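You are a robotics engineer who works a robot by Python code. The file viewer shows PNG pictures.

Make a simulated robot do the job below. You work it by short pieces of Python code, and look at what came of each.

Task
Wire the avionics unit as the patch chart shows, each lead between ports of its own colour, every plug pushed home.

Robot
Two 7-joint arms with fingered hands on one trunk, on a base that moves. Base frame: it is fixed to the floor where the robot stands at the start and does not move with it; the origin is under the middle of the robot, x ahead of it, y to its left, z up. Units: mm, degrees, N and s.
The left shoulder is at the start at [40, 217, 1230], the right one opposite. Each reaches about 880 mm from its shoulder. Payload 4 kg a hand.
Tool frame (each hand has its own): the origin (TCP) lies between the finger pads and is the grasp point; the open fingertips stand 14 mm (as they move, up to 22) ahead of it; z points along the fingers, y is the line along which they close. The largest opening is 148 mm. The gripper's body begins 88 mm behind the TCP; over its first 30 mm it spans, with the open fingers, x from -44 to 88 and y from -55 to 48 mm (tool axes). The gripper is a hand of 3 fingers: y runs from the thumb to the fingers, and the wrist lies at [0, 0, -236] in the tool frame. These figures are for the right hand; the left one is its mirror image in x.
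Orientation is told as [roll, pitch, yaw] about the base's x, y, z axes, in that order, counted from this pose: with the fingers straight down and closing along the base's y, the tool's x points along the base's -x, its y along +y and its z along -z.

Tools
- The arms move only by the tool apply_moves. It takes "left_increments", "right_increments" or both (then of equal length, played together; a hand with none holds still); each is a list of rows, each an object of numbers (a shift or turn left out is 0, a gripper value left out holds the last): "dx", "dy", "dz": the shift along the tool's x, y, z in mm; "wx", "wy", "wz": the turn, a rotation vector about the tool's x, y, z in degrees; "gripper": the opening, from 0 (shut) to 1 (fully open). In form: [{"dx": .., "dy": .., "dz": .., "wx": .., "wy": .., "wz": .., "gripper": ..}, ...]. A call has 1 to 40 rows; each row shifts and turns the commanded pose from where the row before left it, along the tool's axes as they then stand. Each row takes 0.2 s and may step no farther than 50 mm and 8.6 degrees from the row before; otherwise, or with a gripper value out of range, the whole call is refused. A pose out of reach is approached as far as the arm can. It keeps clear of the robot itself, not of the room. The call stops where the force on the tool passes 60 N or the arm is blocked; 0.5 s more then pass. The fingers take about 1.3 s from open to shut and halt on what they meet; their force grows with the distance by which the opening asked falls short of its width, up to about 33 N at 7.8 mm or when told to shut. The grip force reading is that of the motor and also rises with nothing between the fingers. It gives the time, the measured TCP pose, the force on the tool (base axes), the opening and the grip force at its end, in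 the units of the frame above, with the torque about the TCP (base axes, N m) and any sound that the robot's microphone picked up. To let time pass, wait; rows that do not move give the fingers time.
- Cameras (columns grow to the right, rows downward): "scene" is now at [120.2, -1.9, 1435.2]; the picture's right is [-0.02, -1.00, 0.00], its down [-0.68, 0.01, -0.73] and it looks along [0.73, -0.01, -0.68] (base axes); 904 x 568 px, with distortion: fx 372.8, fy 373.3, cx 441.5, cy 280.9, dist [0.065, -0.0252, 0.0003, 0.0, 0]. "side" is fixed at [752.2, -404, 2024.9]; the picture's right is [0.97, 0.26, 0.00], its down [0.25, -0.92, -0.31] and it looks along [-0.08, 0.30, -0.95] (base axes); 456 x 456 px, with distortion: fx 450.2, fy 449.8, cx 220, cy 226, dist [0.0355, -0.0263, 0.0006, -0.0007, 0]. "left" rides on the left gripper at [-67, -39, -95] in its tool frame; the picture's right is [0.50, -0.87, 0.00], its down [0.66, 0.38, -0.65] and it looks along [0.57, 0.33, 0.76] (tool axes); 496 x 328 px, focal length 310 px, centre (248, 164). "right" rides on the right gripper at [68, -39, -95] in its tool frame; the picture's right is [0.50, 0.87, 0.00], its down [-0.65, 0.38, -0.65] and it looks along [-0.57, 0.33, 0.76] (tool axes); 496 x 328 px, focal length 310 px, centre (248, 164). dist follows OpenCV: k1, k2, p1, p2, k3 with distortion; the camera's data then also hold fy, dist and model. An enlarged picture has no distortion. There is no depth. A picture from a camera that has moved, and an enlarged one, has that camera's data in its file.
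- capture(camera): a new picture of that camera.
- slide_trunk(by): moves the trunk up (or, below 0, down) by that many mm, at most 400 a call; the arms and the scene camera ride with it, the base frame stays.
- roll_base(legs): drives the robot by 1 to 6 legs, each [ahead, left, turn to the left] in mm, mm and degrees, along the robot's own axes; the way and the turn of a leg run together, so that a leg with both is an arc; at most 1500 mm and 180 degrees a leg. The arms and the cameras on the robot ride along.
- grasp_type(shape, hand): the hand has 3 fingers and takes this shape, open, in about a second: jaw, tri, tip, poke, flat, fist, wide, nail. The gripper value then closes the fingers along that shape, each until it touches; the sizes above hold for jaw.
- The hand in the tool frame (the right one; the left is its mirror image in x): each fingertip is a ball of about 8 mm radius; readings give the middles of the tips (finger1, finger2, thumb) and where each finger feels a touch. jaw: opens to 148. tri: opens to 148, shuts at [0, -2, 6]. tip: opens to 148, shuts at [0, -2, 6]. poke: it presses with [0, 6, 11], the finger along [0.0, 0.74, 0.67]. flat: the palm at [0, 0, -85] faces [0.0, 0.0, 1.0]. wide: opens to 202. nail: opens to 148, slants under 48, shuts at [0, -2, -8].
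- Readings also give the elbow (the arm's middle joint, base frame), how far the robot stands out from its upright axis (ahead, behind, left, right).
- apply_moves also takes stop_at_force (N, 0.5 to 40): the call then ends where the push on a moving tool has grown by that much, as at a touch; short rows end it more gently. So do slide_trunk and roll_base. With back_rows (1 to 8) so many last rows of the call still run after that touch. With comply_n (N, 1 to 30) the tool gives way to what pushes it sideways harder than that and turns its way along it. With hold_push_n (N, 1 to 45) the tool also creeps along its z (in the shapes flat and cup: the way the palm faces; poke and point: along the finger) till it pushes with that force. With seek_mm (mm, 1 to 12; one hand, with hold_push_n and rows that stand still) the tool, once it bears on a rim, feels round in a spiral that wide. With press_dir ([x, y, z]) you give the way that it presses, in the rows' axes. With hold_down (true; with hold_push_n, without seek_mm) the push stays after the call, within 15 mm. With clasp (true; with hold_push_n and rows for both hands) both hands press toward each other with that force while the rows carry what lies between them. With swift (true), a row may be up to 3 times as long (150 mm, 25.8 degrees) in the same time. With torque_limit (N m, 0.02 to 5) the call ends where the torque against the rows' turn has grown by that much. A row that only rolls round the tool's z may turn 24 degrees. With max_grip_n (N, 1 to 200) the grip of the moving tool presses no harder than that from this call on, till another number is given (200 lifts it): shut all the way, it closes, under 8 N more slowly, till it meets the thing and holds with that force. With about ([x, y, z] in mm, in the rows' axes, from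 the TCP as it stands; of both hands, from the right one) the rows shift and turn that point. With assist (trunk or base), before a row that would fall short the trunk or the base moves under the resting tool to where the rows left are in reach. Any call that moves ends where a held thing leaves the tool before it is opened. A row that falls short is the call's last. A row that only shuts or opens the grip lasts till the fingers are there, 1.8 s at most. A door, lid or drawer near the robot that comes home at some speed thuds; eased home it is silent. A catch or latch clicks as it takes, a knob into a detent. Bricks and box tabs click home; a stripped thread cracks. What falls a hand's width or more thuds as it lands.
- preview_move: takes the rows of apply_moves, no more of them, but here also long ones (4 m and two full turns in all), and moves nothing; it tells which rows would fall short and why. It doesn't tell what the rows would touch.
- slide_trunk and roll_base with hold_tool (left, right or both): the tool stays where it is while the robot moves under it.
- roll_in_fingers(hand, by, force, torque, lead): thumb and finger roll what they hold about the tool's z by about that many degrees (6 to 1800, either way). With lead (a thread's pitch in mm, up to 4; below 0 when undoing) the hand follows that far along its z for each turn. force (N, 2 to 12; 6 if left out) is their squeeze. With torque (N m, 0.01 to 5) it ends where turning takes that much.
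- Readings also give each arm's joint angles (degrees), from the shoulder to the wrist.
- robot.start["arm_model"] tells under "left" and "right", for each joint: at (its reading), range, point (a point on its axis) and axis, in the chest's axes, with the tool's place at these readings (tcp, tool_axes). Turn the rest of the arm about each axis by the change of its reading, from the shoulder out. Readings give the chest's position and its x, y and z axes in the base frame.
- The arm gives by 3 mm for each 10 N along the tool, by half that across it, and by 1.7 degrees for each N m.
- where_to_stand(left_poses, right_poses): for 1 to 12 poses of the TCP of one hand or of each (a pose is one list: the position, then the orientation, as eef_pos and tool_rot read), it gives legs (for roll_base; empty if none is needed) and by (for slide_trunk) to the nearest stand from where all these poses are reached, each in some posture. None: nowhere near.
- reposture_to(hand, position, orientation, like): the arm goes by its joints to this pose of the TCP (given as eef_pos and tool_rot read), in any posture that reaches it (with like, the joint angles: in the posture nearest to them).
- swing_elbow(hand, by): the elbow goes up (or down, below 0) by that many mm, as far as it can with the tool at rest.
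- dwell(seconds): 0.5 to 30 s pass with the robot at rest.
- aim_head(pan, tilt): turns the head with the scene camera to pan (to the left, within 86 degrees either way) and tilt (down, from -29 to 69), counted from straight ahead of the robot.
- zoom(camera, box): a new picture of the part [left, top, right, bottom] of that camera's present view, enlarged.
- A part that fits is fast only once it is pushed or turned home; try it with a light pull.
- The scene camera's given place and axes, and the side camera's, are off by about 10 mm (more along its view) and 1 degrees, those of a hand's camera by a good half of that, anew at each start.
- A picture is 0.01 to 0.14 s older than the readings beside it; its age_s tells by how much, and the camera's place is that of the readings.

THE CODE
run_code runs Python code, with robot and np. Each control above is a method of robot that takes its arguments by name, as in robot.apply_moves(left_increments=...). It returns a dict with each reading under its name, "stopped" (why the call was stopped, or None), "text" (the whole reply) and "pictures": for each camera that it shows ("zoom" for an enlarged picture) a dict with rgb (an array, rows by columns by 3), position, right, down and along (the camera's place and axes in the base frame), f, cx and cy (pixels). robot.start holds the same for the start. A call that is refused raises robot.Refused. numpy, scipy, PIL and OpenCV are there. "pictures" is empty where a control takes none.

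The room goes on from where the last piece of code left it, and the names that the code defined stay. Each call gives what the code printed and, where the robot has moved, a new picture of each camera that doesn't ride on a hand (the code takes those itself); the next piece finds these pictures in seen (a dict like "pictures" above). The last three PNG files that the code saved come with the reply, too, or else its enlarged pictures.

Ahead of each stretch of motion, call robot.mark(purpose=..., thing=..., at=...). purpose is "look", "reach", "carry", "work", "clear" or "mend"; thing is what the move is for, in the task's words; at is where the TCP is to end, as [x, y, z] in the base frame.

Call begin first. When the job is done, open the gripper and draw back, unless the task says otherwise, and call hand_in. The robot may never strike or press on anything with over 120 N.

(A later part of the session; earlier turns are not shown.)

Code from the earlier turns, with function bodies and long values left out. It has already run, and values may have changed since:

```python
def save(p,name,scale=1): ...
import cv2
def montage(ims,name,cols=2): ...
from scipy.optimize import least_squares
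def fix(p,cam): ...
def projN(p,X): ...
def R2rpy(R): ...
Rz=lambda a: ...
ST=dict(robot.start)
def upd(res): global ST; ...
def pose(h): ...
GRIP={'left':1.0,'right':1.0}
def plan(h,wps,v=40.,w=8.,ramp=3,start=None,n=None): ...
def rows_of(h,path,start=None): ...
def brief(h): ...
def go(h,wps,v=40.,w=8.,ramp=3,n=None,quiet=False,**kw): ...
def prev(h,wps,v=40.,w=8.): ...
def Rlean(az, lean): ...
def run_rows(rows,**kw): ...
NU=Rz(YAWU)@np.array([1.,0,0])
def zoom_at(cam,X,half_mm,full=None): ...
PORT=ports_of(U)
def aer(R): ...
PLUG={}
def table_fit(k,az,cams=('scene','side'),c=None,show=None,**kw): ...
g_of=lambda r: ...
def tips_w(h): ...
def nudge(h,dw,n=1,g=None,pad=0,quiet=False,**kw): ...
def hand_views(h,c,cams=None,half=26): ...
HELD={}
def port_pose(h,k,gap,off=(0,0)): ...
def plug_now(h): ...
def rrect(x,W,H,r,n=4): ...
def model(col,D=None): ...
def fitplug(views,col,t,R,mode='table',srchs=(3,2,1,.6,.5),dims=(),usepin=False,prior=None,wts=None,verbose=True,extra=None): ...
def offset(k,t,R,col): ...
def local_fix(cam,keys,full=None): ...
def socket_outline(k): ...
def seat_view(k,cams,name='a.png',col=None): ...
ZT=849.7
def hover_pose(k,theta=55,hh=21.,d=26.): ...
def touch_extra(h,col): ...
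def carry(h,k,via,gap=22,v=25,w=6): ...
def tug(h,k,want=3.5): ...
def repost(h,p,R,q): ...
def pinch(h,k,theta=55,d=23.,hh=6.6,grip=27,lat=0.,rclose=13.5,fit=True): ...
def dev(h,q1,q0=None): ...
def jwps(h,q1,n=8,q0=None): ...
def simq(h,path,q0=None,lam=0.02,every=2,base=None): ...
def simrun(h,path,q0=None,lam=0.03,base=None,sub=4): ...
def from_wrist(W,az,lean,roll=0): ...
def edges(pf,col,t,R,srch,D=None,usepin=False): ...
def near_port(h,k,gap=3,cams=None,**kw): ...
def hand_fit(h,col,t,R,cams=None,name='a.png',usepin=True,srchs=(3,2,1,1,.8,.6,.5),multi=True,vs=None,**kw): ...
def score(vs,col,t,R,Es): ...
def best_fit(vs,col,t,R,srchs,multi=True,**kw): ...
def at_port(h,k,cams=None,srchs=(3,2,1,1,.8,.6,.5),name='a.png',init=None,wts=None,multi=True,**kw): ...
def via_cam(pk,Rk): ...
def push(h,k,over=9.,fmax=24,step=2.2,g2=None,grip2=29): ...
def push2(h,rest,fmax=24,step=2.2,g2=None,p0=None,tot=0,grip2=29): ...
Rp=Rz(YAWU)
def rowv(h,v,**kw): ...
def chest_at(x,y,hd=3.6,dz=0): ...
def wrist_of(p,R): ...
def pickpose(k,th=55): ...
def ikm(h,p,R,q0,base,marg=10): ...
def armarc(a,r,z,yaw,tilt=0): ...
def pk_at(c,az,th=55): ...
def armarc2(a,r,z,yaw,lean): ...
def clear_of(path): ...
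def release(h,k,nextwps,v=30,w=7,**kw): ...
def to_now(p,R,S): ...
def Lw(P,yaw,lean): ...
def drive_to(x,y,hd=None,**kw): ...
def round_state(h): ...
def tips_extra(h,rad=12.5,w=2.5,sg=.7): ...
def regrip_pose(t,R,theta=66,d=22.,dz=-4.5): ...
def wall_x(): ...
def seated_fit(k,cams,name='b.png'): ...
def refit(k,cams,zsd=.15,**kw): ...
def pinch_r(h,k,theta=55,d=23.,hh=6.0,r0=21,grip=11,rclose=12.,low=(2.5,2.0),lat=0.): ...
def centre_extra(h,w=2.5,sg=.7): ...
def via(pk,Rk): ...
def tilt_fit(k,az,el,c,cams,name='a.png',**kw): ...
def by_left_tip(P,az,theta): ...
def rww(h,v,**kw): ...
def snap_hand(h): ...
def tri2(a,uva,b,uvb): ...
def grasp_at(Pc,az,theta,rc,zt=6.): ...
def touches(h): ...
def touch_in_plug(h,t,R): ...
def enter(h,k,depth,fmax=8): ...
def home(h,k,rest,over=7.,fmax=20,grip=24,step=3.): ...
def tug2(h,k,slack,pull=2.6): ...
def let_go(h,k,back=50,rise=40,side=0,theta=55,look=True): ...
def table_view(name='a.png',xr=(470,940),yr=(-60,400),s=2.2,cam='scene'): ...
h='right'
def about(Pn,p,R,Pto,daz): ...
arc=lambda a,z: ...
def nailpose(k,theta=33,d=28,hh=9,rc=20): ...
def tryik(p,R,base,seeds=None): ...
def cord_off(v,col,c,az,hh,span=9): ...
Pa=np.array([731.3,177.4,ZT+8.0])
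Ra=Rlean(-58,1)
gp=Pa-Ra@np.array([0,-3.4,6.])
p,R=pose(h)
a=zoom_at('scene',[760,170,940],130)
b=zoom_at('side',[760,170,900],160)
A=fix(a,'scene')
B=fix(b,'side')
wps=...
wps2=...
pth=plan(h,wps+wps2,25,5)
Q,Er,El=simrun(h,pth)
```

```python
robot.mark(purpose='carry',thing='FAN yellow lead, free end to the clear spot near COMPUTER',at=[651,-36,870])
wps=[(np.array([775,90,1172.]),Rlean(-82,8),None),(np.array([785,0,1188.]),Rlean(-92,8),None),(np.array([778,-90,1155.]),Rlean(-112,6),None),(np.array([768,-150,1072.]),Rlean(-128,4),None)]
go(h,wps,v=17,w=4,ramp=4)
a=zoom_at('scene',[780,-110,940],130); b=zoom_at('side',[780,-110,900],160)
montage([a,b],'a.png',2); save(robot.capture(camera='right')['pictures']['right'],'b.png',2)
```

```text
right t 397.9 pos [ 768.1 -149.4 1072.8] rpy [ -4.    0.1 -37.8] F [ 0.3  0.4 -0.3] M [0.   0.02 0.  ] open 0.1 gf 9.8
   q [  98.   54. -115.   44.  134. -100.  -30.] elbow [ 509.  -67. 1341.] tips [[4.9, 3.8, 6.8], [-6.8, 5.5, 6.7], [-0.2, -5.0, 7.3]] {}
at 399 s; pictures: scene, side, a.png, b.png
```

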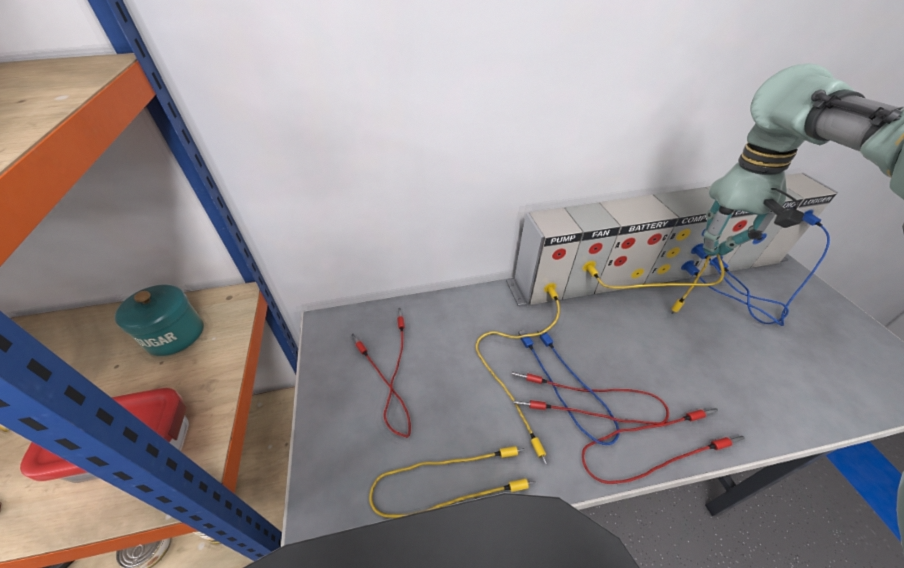

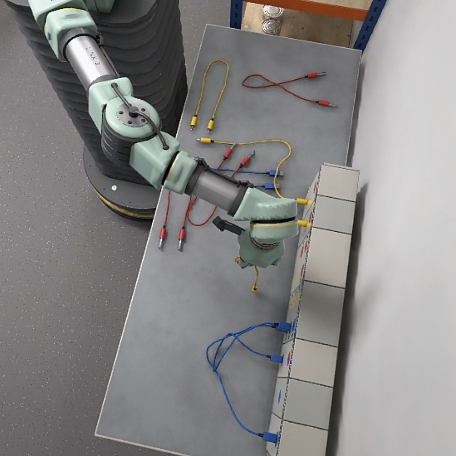

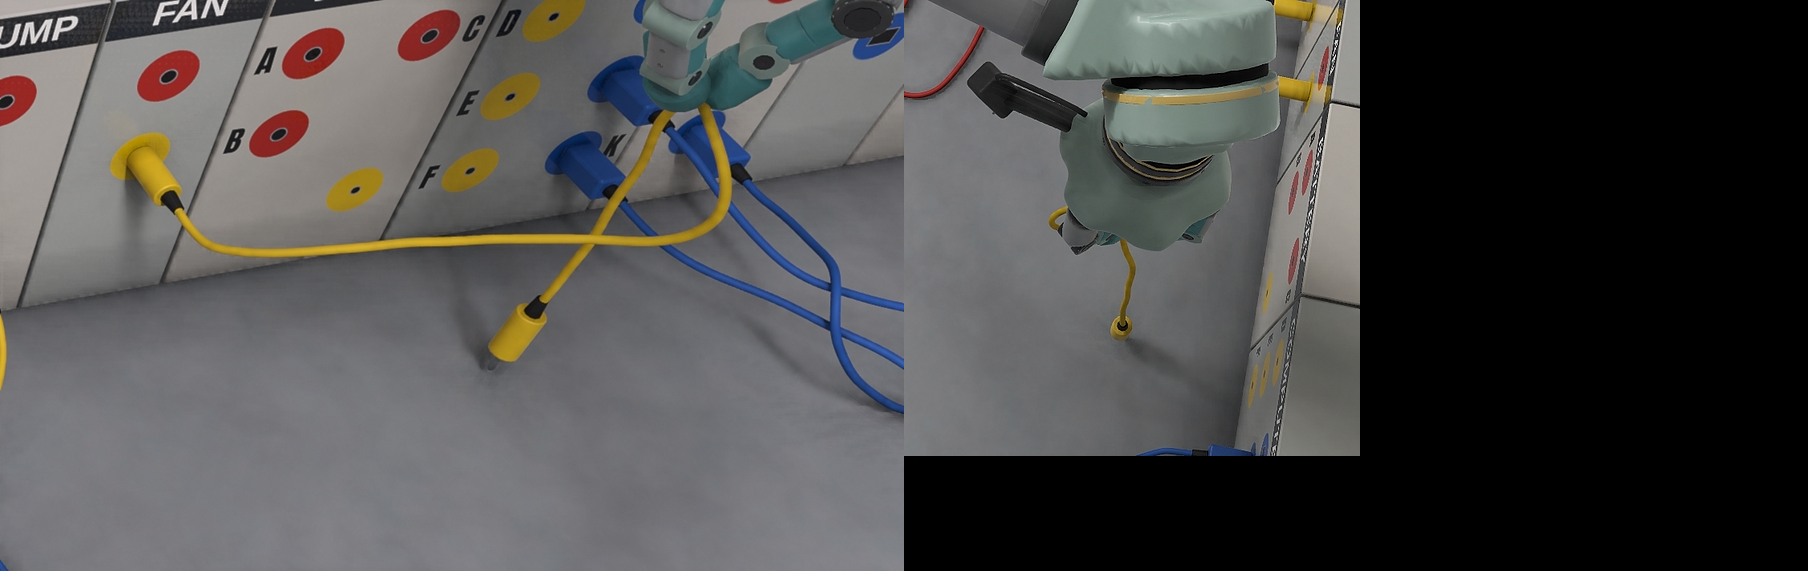

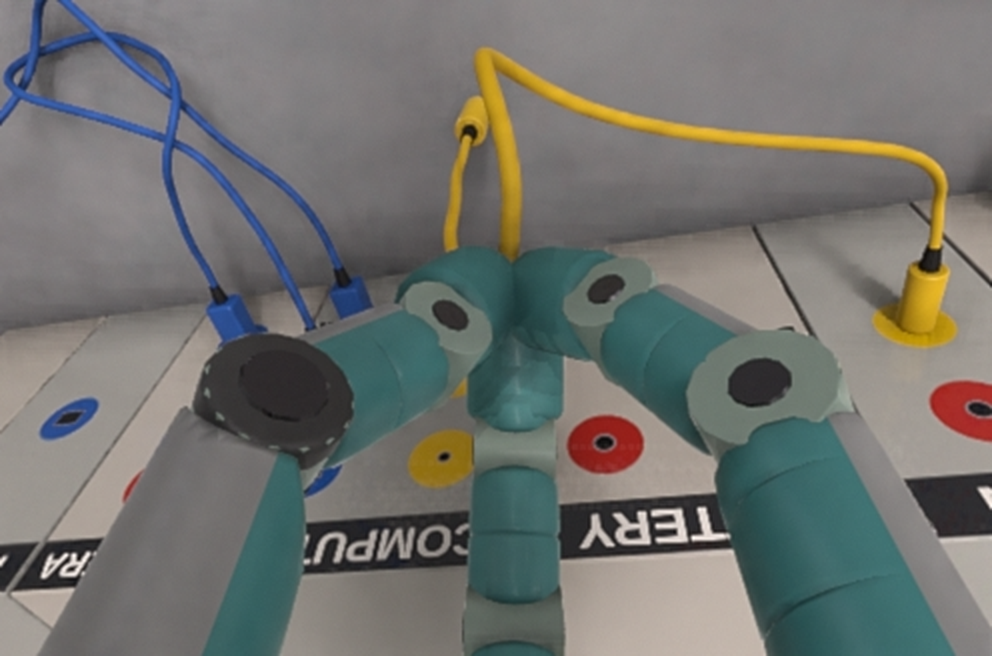

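```python
wps2=[(np.array([758,-138,1052.]),Rlean(-132,4),None),(np.array([730,-110,1022.]),Rlean(-135,3),None),(np.array([692,-72,975.]),Rlean(-137,2),None),(np.array([663,-44,915.]),Rlean(-138,2),None),(np.array([654,-34,872.]),Rlean(-138,1),None)]
go(h,wps2,v=16,w=4,ramp=3)
table_view('c.png',xr=(470,940),yr=(-330,300),s=1.7,cam='scene'); table_view('b.png',xr=(470,940),yr=(-330,300),s=1.7,cam='side')
```

```text
right t 404.3 pos [654.3 -34.2 869.1] rpy [ -1.1   0.  -48.2] F [0.5 0.5 0.4] M [0.01 0.   0.  ] open 0.1 gf 9.8
   q [  81.   64. -120.   88.  103.  -62.    4.] elbow [ 449. -107. 1280.] tips [[4.5, 3.6, 6.4], [-6.7, 6.0, 7.4], [-0.2, -5.0, 7.3]] {}
at 404 s; pictures: scene, side, c.png, b.png
```

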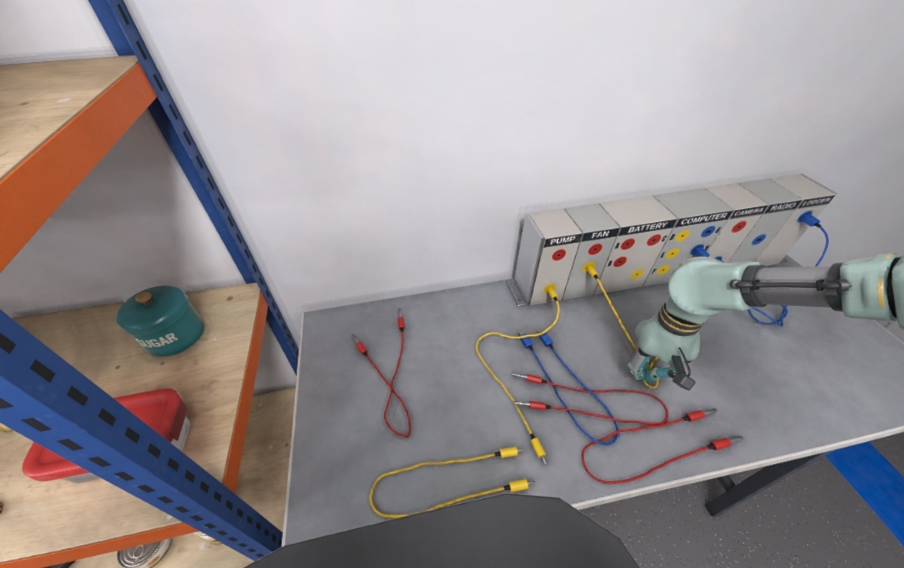

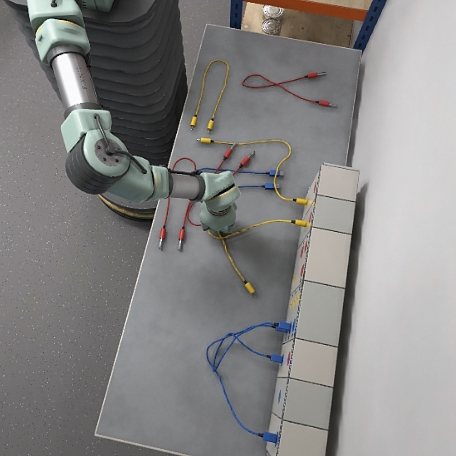

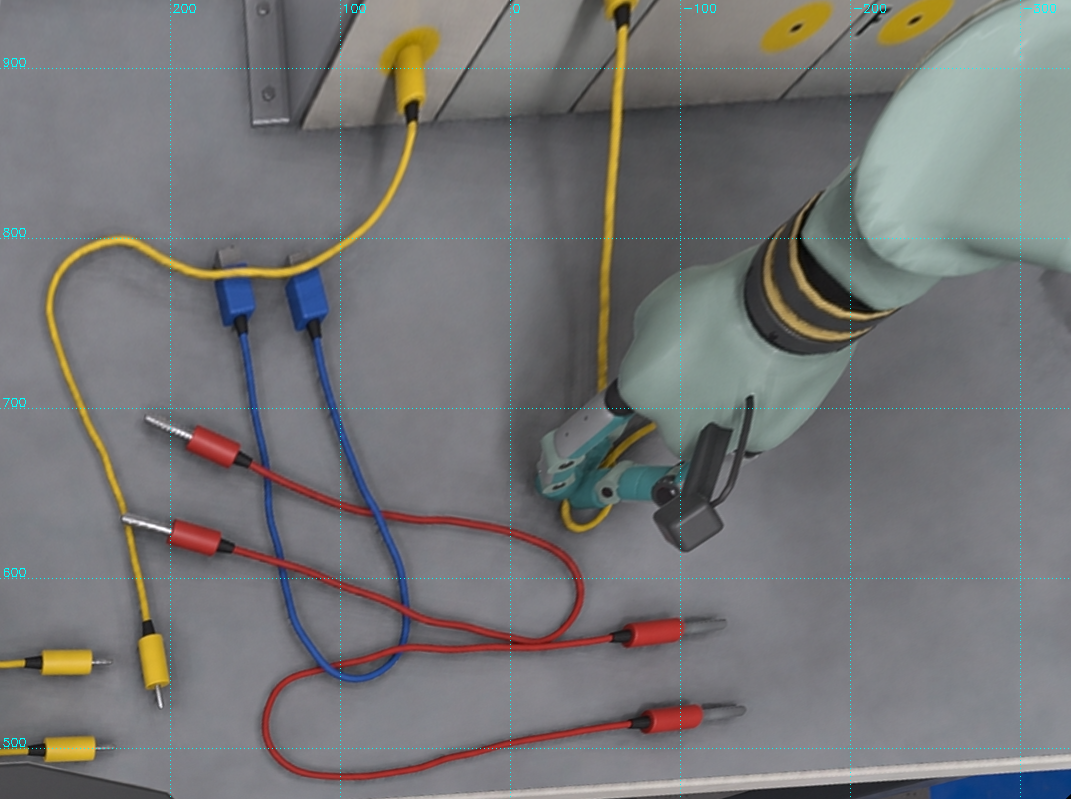

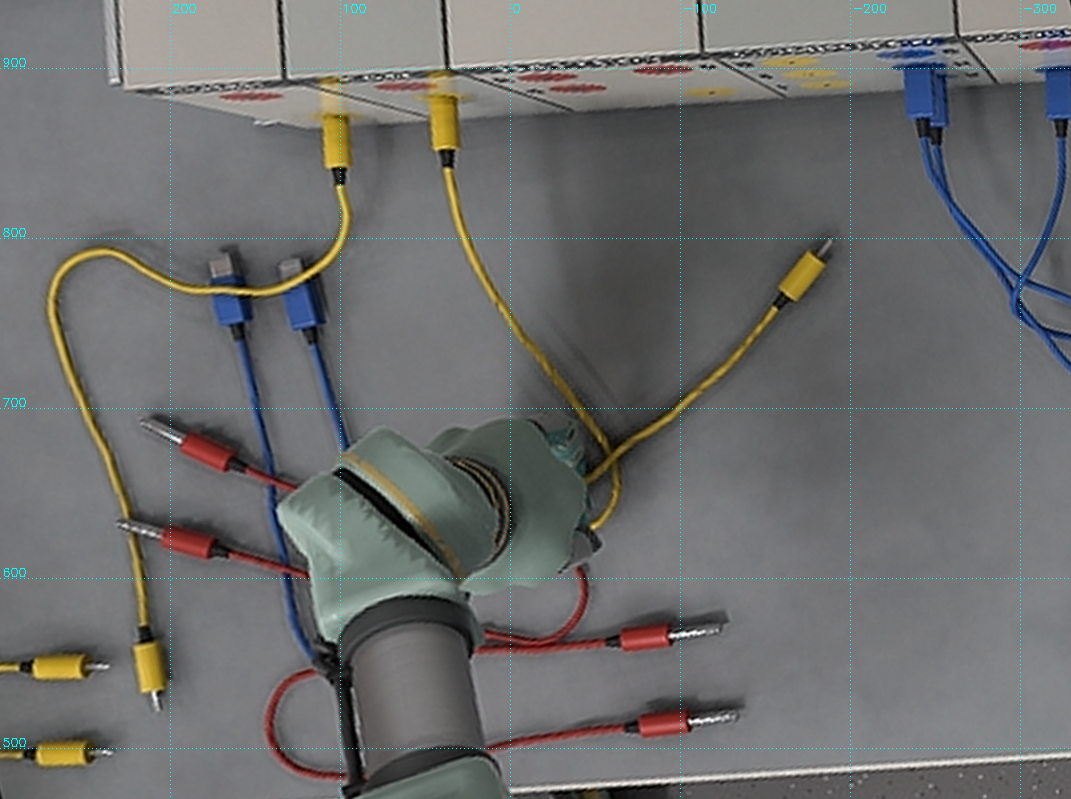

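```python
p,R=pose(h)
table_fit('Y3b',-42,('side',),c=[778,-171,857],usepin=True)
gp,gR=nailpose('Y3b'); hov=gp+[0,0,52]; print(hov.round(1))
robot.mark(purpose='clear',thing='cord of the FAN yellow lead',at=(p+[0,0,30]).round().tolist())
run_rows({h:[dict(dx=0.,gripper=g_of(17))]})
robot.mark(purpose='reach',thing='yellow lead plug for COMPUTER F',at=gp.round().tolist())
wps=[(p+[2,-1,32],R,g_of(20)),(np.array([715,-60,922.]),Rlean(-85,18),g_of(35)),(hov+[-3,85,4],gR,g_of(55))]
prev(h,wps)
go(h,wps,v=26,w=7.5,ramp=3)
```

```text
fit t [ 789.4  -180.72  853.76] az/el/roll [-39.8  -0.   -0. ] n [(107, 42, 9)] rms 0.25 sd [0.33 0.45 2.77 0.01 0.01 0.26] {}
[ 777.7 -171.   909.4]
17 rows: every row is in reach
right fingertips at the last pose, as now bent (base frame): [[762.0, -94.0, 906.0], [781.0, -71.0, 906.0], [788.0, -97.0, 920.0]]
right t 409.5 pos [774.7 -84.4 917. ] rpy [-33.   -0.2  50.3] F [0.2 0.2 0.6] M [-0.01  0.    0.01] open 93.5 gf 0.0
   q [  85.   60. -123.   88.   61.  -58.  -65.] elbow [ 473.  -96. 1282.] tips [[48.2, 27.4, 5.6], [-46.8, 27.4, 6.8], [0.5, -54.5, 6.0]] {}
at 410 s; pictures: scene, side, 1673_zoom.png
```

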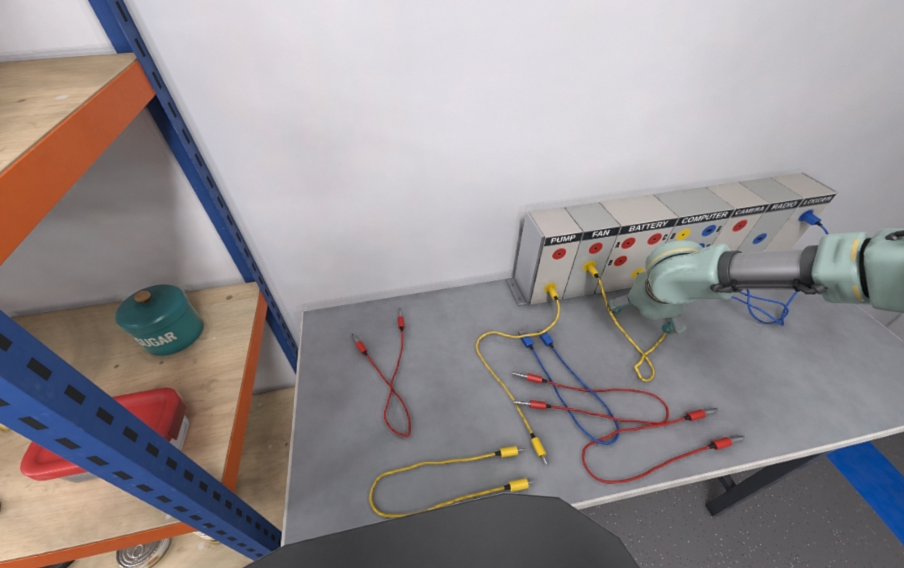

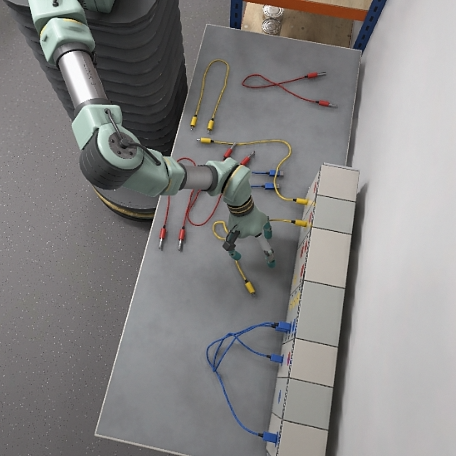

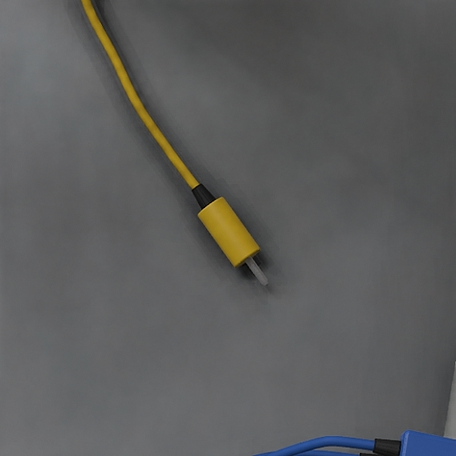

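```python
drive_to(206,325)
res=upd(robot.grasp_type(shape='nail',hand='right')); GRIP[h]=1.0; print(res['stopped']); brief(h); brief('left')
t,R=PLUG['Y3b']; tb,Rb=tilt_fit('Y3b',-40,0,np.r_[t[:2],857]-14*R[:,0],('right','side'),name='a.png')
```

```text
base [207.7, 328.9, 2.8] None []
None
right t 412.3 pos [ 775.8 -168.6  916.6] rpy [-33.   0.  50.] F [-0.2 -0.4 -0.1] M [ 0.   -0.01 -0.01] open 142.8 gf 0.1
   q [  85.   60. -123.   88.   61.  -58.  -65.] elbow [ 472. -184. 1284.] tips [[70.4, 41.5, 6.1], [-70.5, 40.6, 7.0], [0.1, -80.8, 6.0]] {}
left t 412.3 pos [ 170.8 1022.3 1151.6] rpy [ -1.6  -0.1 104. ] F [ 0.   0.9 -3.7] M [-0.03  0.07  0.04] open 3.5 gf 27.5
   q [  88.  136.  -77.   95. -131.  125.  -73.] elbow [ -17.  810. 1334.] tips [[-4.9, 3.9, 4.4], [4.5, 3.7, 5.0], [-0.1, -8.0, 4.5]] {'left_touch': [None, None, [0.1, -4.3, 5.0]]}
fit t [ 786.79 -181.03  856.92] az/el/roll [-44.72  -3.72  -0.15] n [(167, 55, 47), (87, 2, 22)] rms 0.54 sd [0.05 0.08 0.18 0.01 0.75 0.33] {}
at 412 s; pictures: scene, side, a.png
```

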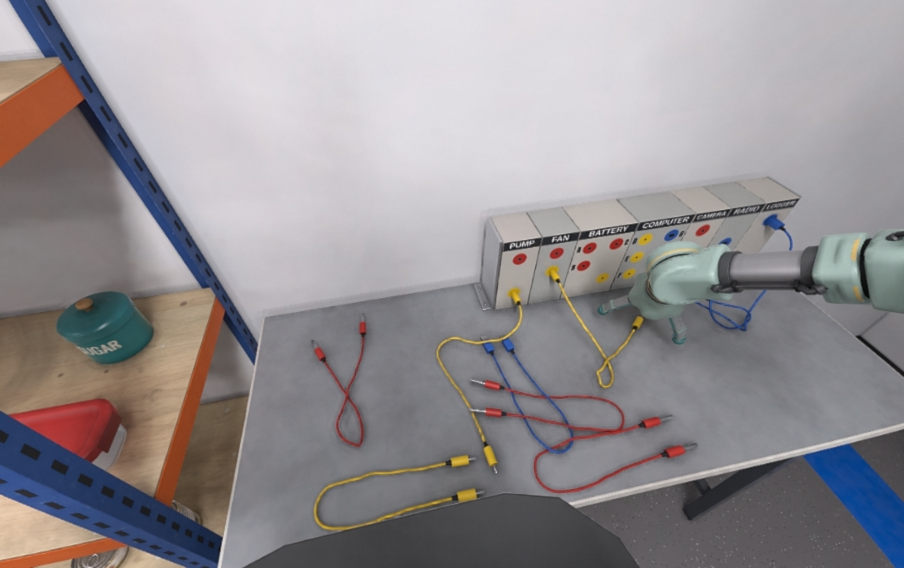

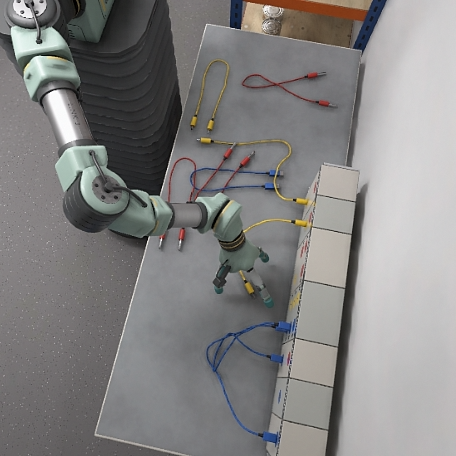

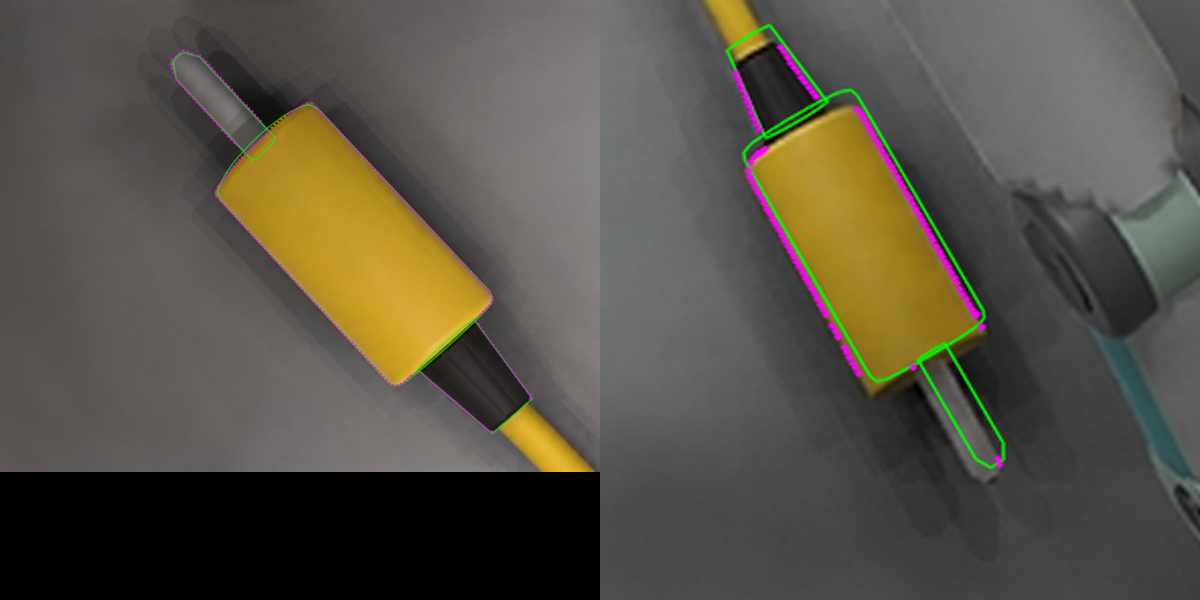

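```python
def nail_down(k,theta=33,d=28,daz=0,hh=6.8,rc=20,fit=True):
    if fit: refit(k,(h,),usepin=True,zsd=.05)
    t,R=PLUG[k]; az=aer(R)[0]; Pc=t-d*Rz(az)[:,0]; Pc[2]=ZT+hh; gp,gR=grasp_at(Pc,az+daz,theta,rc,-8)
    p0=pose(h)[0]; g0=GRIP[h]*74+8; dz=(p0-gp)[2]
    path=plan(h,[(gp+[0,0,min(24,.6*dz)],gR,None),(gp+[0,0,5],gR,None),(gp,gR,None)],v=6.5,w=2.5,ramp=2); n=len(path)
    gs=np.interp(np.arange(n),[0,2,5,n-1],[g_of(min(g0,55)),g_of(min(g0,28)),g_of(rc),g_of(rc)])
    run_rows({h:rows_of(h,[(p,R_,float(g)) for (p,R_,_),g in zip(path,gs)])+[dict(dx=0.)]}); brief(h); touches(h)
    print('tips in plug frame',((tips_w(h)-t)@R).round(1).tolist())
def nail_close(k,dv=(0,0,-1)):
    t,R=PLUG[k]
    run_rows({h:[rww(h,dv,gripper=g_of(16.5)),rww(h,[0,0,-1],gripper=g_of(10)),dict(dx=0.),dict(dx=0.)]},max_grip_n=16); brief(h); touches(h); touch_in_plug(h,t,R)
    p,Rt=pose(h); HELD[h]=(k[0].lower(),Rt.T@(t-p),Rt.T@R)
robot.mark(purpose='reach',thing='yellow lead plug for COMPUTER F',at=nailpose('Y3b')[0].round().tolist())
nail_down('Y3b')
save(zoom_at('right',PLUG['Y3b'][0]-14*PLUG['Y3b'][1][:,0],30),'a.png',2)
```

```text
fit t [ 786.91 -181.04  856.73] az/el/roll [-46.38   0.     0.  ] n [(167, 56, 38)] rms 0.32 sd [0.04 0.03 0.05 0.01 0.01 0.08] {}
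right t 415.5 pos [ 777.2 -170.5  856.4] rpy [-32.8   0.1  44. ] F [-0.3 -0.6  5.2] M [ 0.06  0.09 -0.02] open 22.9 gf 0.1
   q [  76.   54. -122.   78.   59.  -56.  -58.] elbow [ 497. -157. 1247.] tips [[18.0, 9.1, -8.1], [-17.1, 9.2, -7.8], [0.4, -20.0, -8.3]] {'right_touch': [[34.8, 24.1, -8.0], [-35.3, 23.1, -7.4], None]}
  tip [18.0, 9.1, -8.1] h 8.6 touch offset ([16.8, 15.0, 0.1], 'h', np.float64(0.4))
  tip [-17.1, 9.2, -7.8] h 8.2 touch offset ([-18.2, 13.9, 0.4], 'h', np.float64(0.3))
  tip [0.4, -20.0, -8.3] h 24.5 touch offset None
tips in plug frame [[-26.2, -17.8, 1.6], [-26.4, 17.3, 1.2], [-2.0, -0.0, 17.5]]
at 415 s; pictures: scene, side, a.png
```

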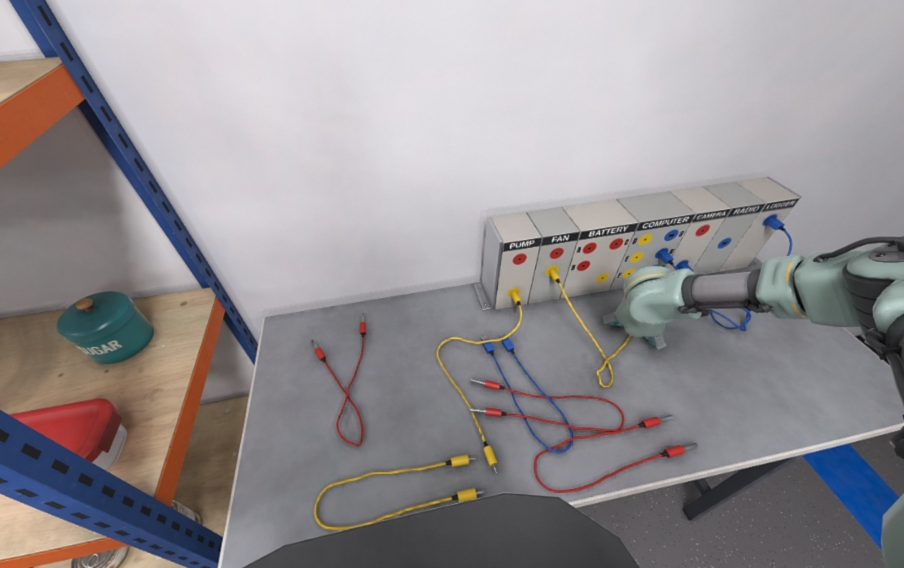

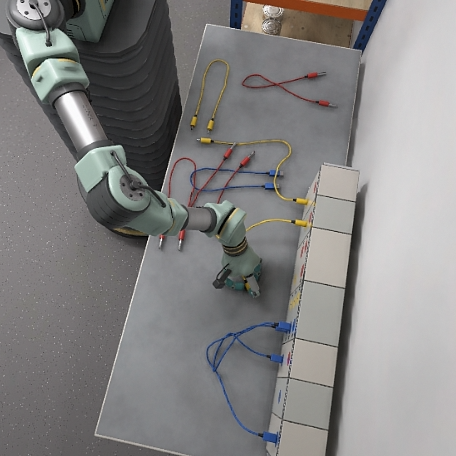

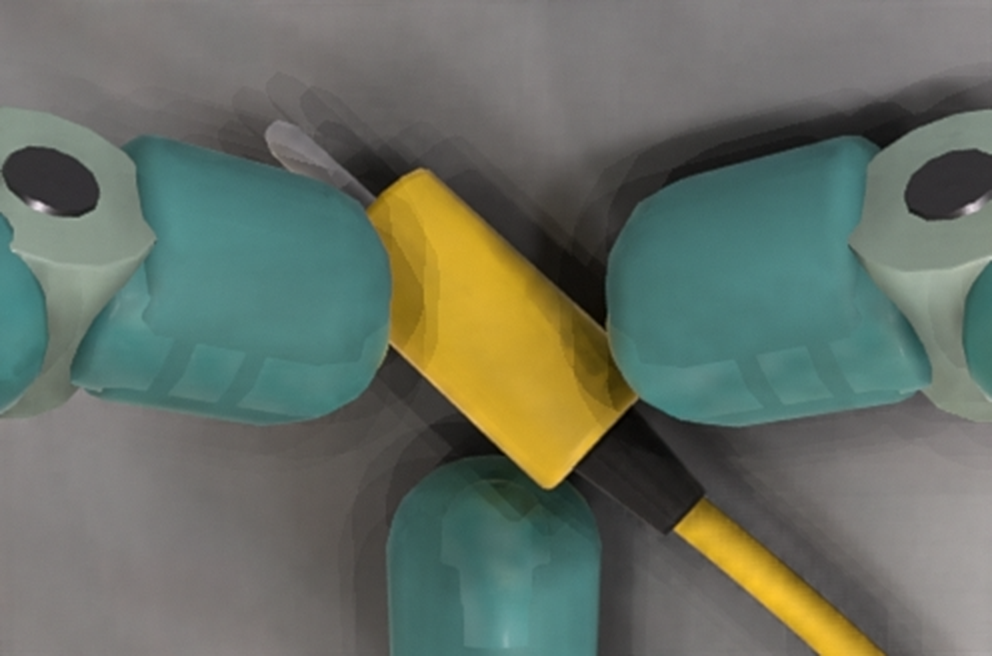

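```python
nail_close('Y3b',dv=(0,0,0))
t,R=PLUG['Y3b']; az=aer(R)[0]; C0=tips_w(h)[:2].mean(0)
robot.mark(purpose='carry',thing='yellow lead plug to COMPUTER F',at=(PORT['F']-14*NU).round().tolist())
w1=grasp_at(C0+[0,0,22],az+3,37,12,-9); w2=grasp_at([785,-180,925],-14,68,12,-9)
go(h,[w1+(None,),w2+(None,)],v=14,w=4.5,ramp=3); touches(h)
montage([robot.capture(camera='right')['pictures']['right'],zoom_at('side',pose(h)[0],60)],'b.png',2)
```

```text
right t 416.8 pos [ 777.8 -169.9  855.7] rpy [-32.8   0.1  43.9] F [-1.8  1.8  4.7] M [ 0.01  0.   -0.02] open 16.6 gf 16.3
   q [  76.   54. -122.   78.   59.  -55.  -57.] elbow [ 497. -153. 1244.] tips [[13.4, 6.1, -9.6], [-13.1, 6.2, -10.0], [0.4, -11.9, -13.6]] {'right_touch': [[5.9, 7.0, -3.3], [-5.8, 7.2, -3.7], [-0.6, -4.7, -6.8]]}
  tip [13.4, 6.1, -9.6] h 10.8 touch offset ([-7.5, 0.9, 6.3], 'h', np.float64(5.0))
  tip [-13.1, 6.2, -10.0] h 11.0 touch offset ([7.3, 1.0, 6.3], 'h', np.float64(5.2))
  tip [0.4, -11.9, -13.6] h 23.9 touch offset ([-1.0, 7.2, 6.8], 'h', np.float64(14.3))
touch in plug frame [[-22.0, -4.8, -2.0], [-22.4, 6.9, -1.8], [-14.1, 1.7, 7.2]]
right t 420.2 pos [ 793.1 -184.8  925. ] rpy [-68.3  -0.4  75.9] F [ 0.1 -0.1  0.2] M [-0.01 -0.03  0.03] open 14.2 gf 16.1
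   q [  65.   66. -118.   88.  -19.  -55.  -24.] elbow [ 424. -202. 1235.] tips [[8.1, 6.8, -12.4], [-9.5, 6.5, -10.9], [0.2, -13.7, -8.6]] {'right_touch': [[4.5, 1.7, -5.6], [-7.5, 0.1, -4.5], [-1.0, -8.6, -3.3]]}
  tip [8.1, 6.8, -12.4] h 73.5 touch offset ([-3.6, -5.1, 6.8], 'h', np.float64(75.8))
  tip [-9.5, 6.5, -10.9] h 73.4 touch offset ([2.0, -6.4, 6.4], 'h', np.float64(76.9))
  tip [0.2, -13.7, -8.6] h 91.2 touch offset ([-1.2, 5.1, 5.3], 'h', np.float64(84.5))
at 420 s; pictures: scene, side, b.png
```

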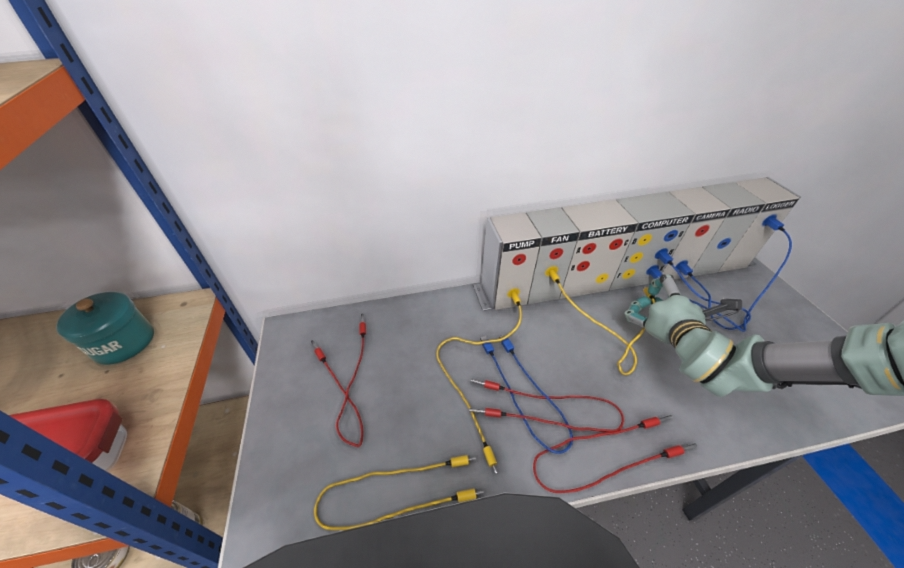

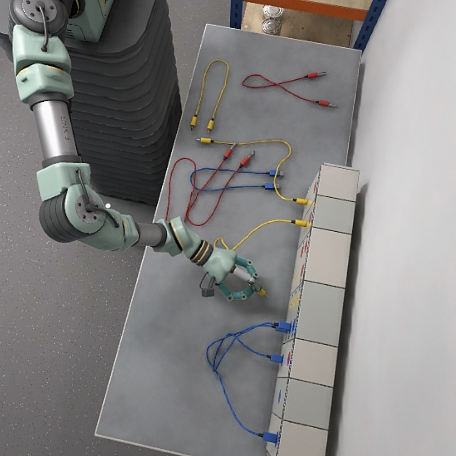

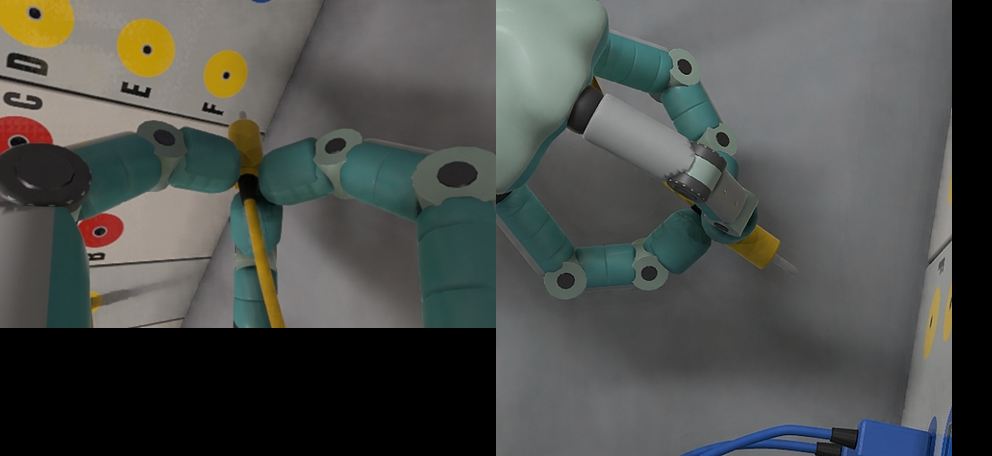

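```python
def coax_fit(col,th=80,d=20,cams=('right','side'),name='a.png'):
    p,Rt=pose(h); cs=[c for c in ST.get(h+'_touch') or [] if c is not None]; c=np.mean(cs,0) if len(cs)==3 else np.array([0,-2,-4.5])
    a=np.array([0,-np.cos(np.radians(th)),np.sin(np.radians(th))]); yv=np.array([-1.,0,0]); Rh=np.c_[a,yv,np.cross(a,yv)]
    t=p+Rt@(c+d*a); R=Rt@Rh
    t,R=hand_fit(h,col,t,R,cams=cams,name=name,srchs=(5,4,3,2,1,1,.8,.6,.5))
    print('axis in tool',HELD[h][2][:,0].round(3),'front in tool',HELD[h][1].round(1)); return t,R
t,R=coax_fit('y')
```

```text
fit t [ 814.87 -189.5   919.7 ] az/el/roll [-18.8 -15.   -0.7] n [(82, 19, 56), (56, 25, 1)] scores [155, 153, 153, 152, 153]
tips in plug frame [[-35.1, -11.7, -5.9], [-35.1, 5.9, -5.8], [-29.6, -3.3, 14.0]] theta 81.8
axis in tool [ 0.082 -0.116  0.99 ] front in tool [-0.7 -3.3 22.6]
at 420 s; pictures: a.png
```

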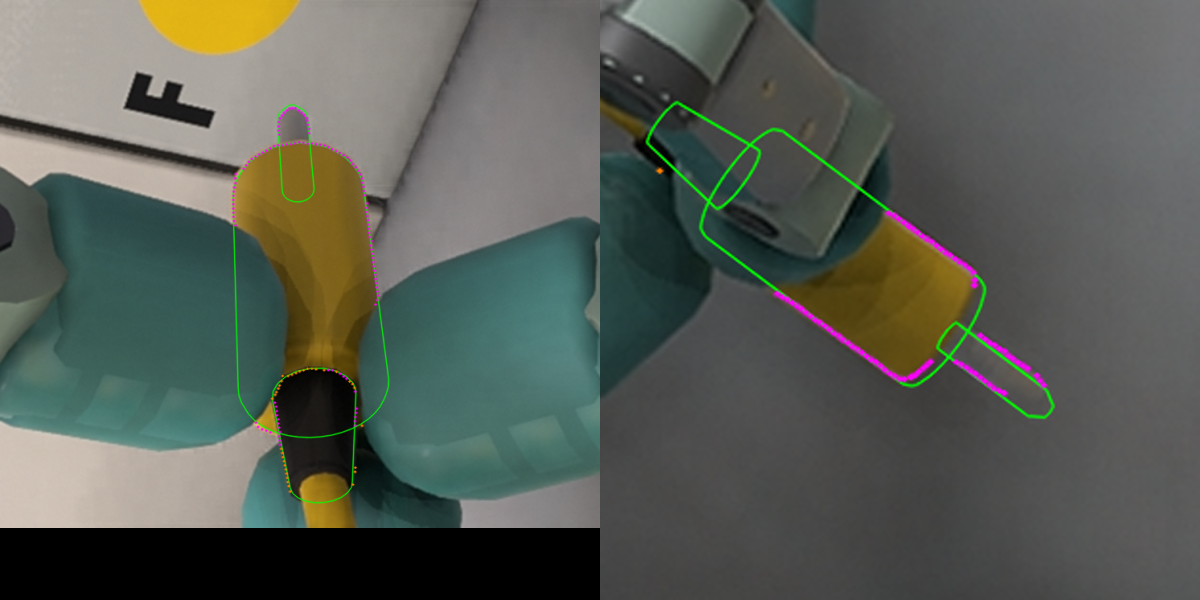

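```python
pk,Rk=port_pose(h,'F',7); print(pk.round(1),R2rpy(Rk).round(1))
wps=[(pk-16*NU+[0,0,5],Rk,None),(pk,Rk,None)]
tx=prev(h,wps)
if 'every row' in tx:
    go(h,wps,v=11,w=3.5,ramp=3); touches(h)
    t,R,vs=at_port(h,'F')
```

```text
[ 842.4 -199.9  899.8] [-83.3   0.   98.3]
7 rows: every row is in reach
right fingertips at the last pose, as now bent (base frame): [[832.0, -209.0, 896.0], [831.0, -191.0, 894.0], [837.0, -200.0, 915.0]]
right t 423.4 pos [ 844.6 -200.   899.5] rpy [-83.4   0.   98.2] F [ 0.7  0.  -0.2] M [ 0.02  0.   -0.02] open 5.9 gf 11.8
   q [  49.   50. -117.   36.  -74.  -63.   41.] elbow [ 458. -138. 1142.] tips [[9.6, 6.1, -7.5], [-9.1, 7.7, -7.5], [-0.1, -11.6, -7.3]] {'right_touch': [[6.5, 3.5, -1.7], [-7.6, 2.3, -1.5], [-1.0, -8.4, -0.8]]}
  tip [9.6, 6.1, -7.5] h 44.6 touch offset ([-3.1, -2.6, 5.8], 'h', np.float64(46.5))
  tip [-9.1, 7.7, -7.5] h 43.0 touch offset ([1.5, -5.4, 6.0], 'h', np.float64(47.7))
  tip [-0.1, -11.6, -7.3] h 62.2 touch offset ([-0.9, 3.2, 6.5], 'h', np.float64(58.2))
right [('F', 0.83), ('E', 1.0)] [-1.49 -0.28  0.46  0.02 -0.03 -0.01]
side [('F', 0.51), ('E', 0.76), ('BATy', 0.5), ('D', 0.93), ('G', 0.65), ('C', 0.58)] [-0.    0.01  0.01  0.   -0.    0.  ]
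fit t [ 867.11 -196.17  899.45] az/el/roll [ 5.5 -3.8  0.2] n [(34, 9, 22), (84, 31, 2)] scores [149, 151, 149, 150, 152]
tips in plug frame [[-30.1, -11.7, -7.1], [-31.0, 7.0, -8.8], [-29.4, -1.8, 10.5]] theta 86.1
F tip (gap,left,up) [ 4.89  0.05 -1.89] yaw/pitch/roll [ 1.8 -3.8  0.2]
at 423 s; pictures: scene, side, a.png
```

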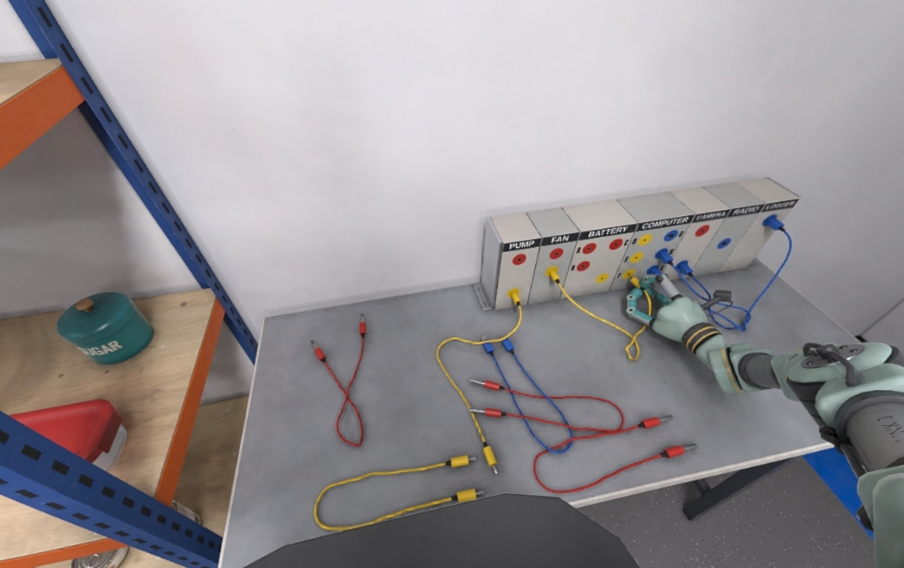

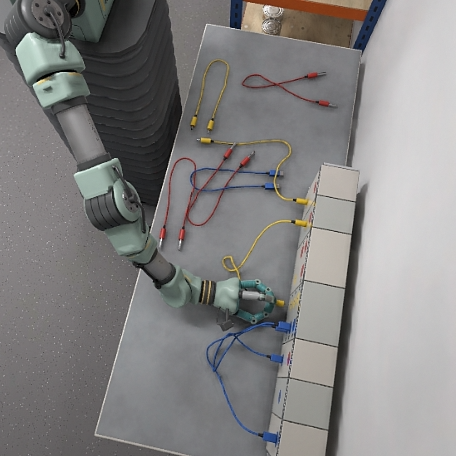

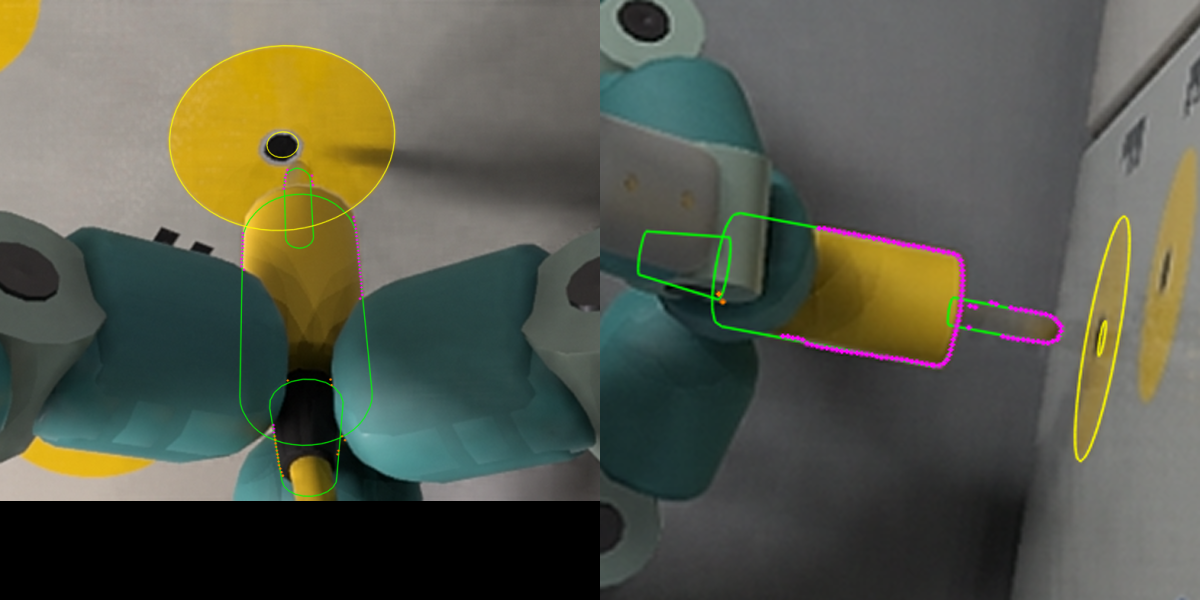

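```python
def tipviews(k,cams=('right','side'),half=9,name='a.png'):
    vs=[]; ims=[]
    for cam in cams:
        X=PORT[k]-3*NU; v=fix(zoom_at(cam,X,half),cam); uv=projN(v,X); d=(X-v['position'])@v['along']; hp=half*v['f']/d
        s=300/hp; M=np.array([[s,0,300-s*uv[0]],[0,s,300-s*uv[1]]]); im=cv2.warpAffine(np.asarray(v['rgb']),M,(600,600),flags=cv2.INTER_CUBIC)
        im=np.clip((im.astype(float)-im.min())*255/(im.max()-im.min()),0,255).astype(np.uint8)
        w=dict(v); w['f']=v['f']*s; w['fy']=v.get('fy',v['f'])*s; w['cx']=v['cx']*s+M[0,2]; w['cy']=v['cy']*s+M[1,2]; w['rgb']=im.copy(); vs.append(w)
        for i in range(0,600,50): im[i,::6]=(0,255,255); im[::6,i]=(0,255,255)
        ims.append(im)
    montage(ims,name,len(ims)); return vs
tv=tipviews('F')
```

```text
at 423 s; pictures: a.png
```

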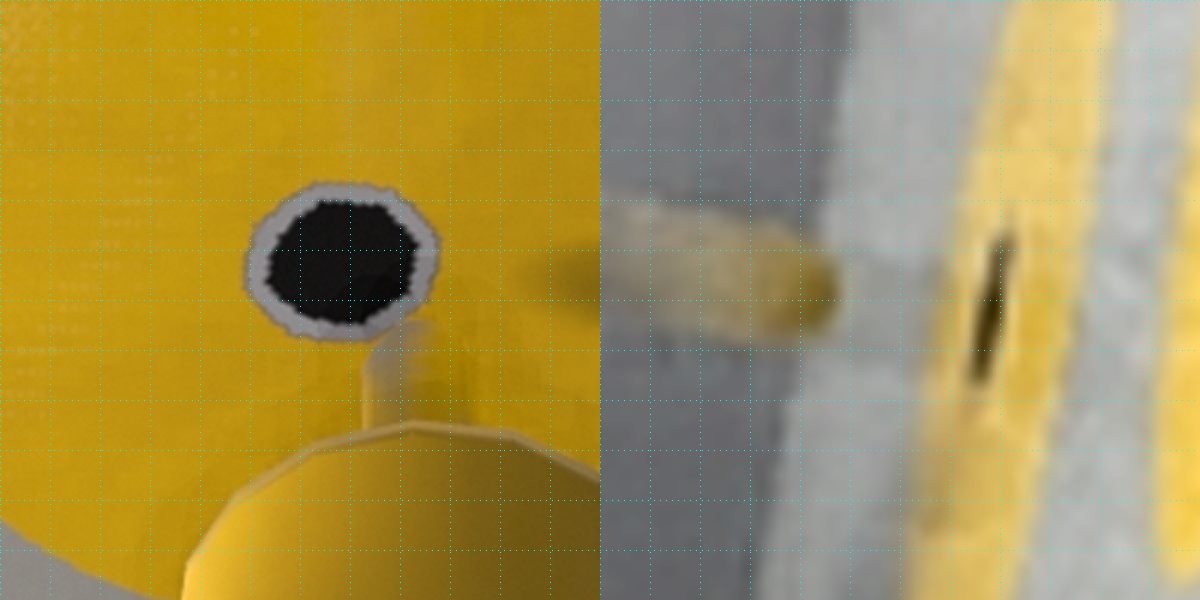

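```python
def rel_tip(vs,k,tips,holes):
    def f(x):
        r=[]
        for v,a,b in zip(vs,tips,holes):
            d=(PORT[k]-v['position'])@v['along']; r+=list(((projN(v,PORT[k]+Rp@x)-projN(v,PORT[k]))-(np.array(a)-b))*d/v['f'])
        return r
    s=least_squares(f,np.zeros(3)); print('tip (gap,left,up)',(s.x*[-1,1,1]).round(2),'res',s.fun.round(2)); return s.x
o=rel_tip(tv,'F',[(420,340),(238,292)],[(343,262),(392,308)])
```

```text
tip (gap,left,up) [ 4.13 -0.6  -1.81] res [-0.24  0.44  0.17  0.48]
at 423 s; pictures: none, as the robot has not moved
```

```python
ok=enter(h,'F',7.0)
if ok:
    ok,sl=home(h,'F',13.6-7.0,grip=16); print(ok,sl)
touches(h); seat_view('F',('right','side'))
```

```text
F tip (gap,left,up) [ 4.89  0.05 -1.89] yaw/pitch/roll [ 1.8 -3.8  0.2]
entered: adv [7.8 0.8 2.2] of 11.9 F [-5.9  1.   0.5]
pushed: adv [ 5.6 -1.7 -0.8] of 6.6 F [-23.4   2.8   1.3] tips [[8.5, 7.4, -9.4], [-10.6, 7.9, -9.1], [-0.4, -12.2, -8.5]] gf 16.0
False 7.994678976071111
  tip [8.5, 7.4, -9.4] h 45.1 touch offset ([-3.6, -3.4, 6.6], 'h', np.float64(47.6))
  tip [-10.6, 7.9, -9.1] h 44.4 touch offset ([3.2, -4.1, 6.7], 'h', np.float64(47.7))
  tip [-0.4, -12.2, -8.5] h 64.4 touch offset ([-0.8, 5.2, 7.0], 'h', np.float64(58.3))
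at 426 s; pictures: scene, side, a.png
```

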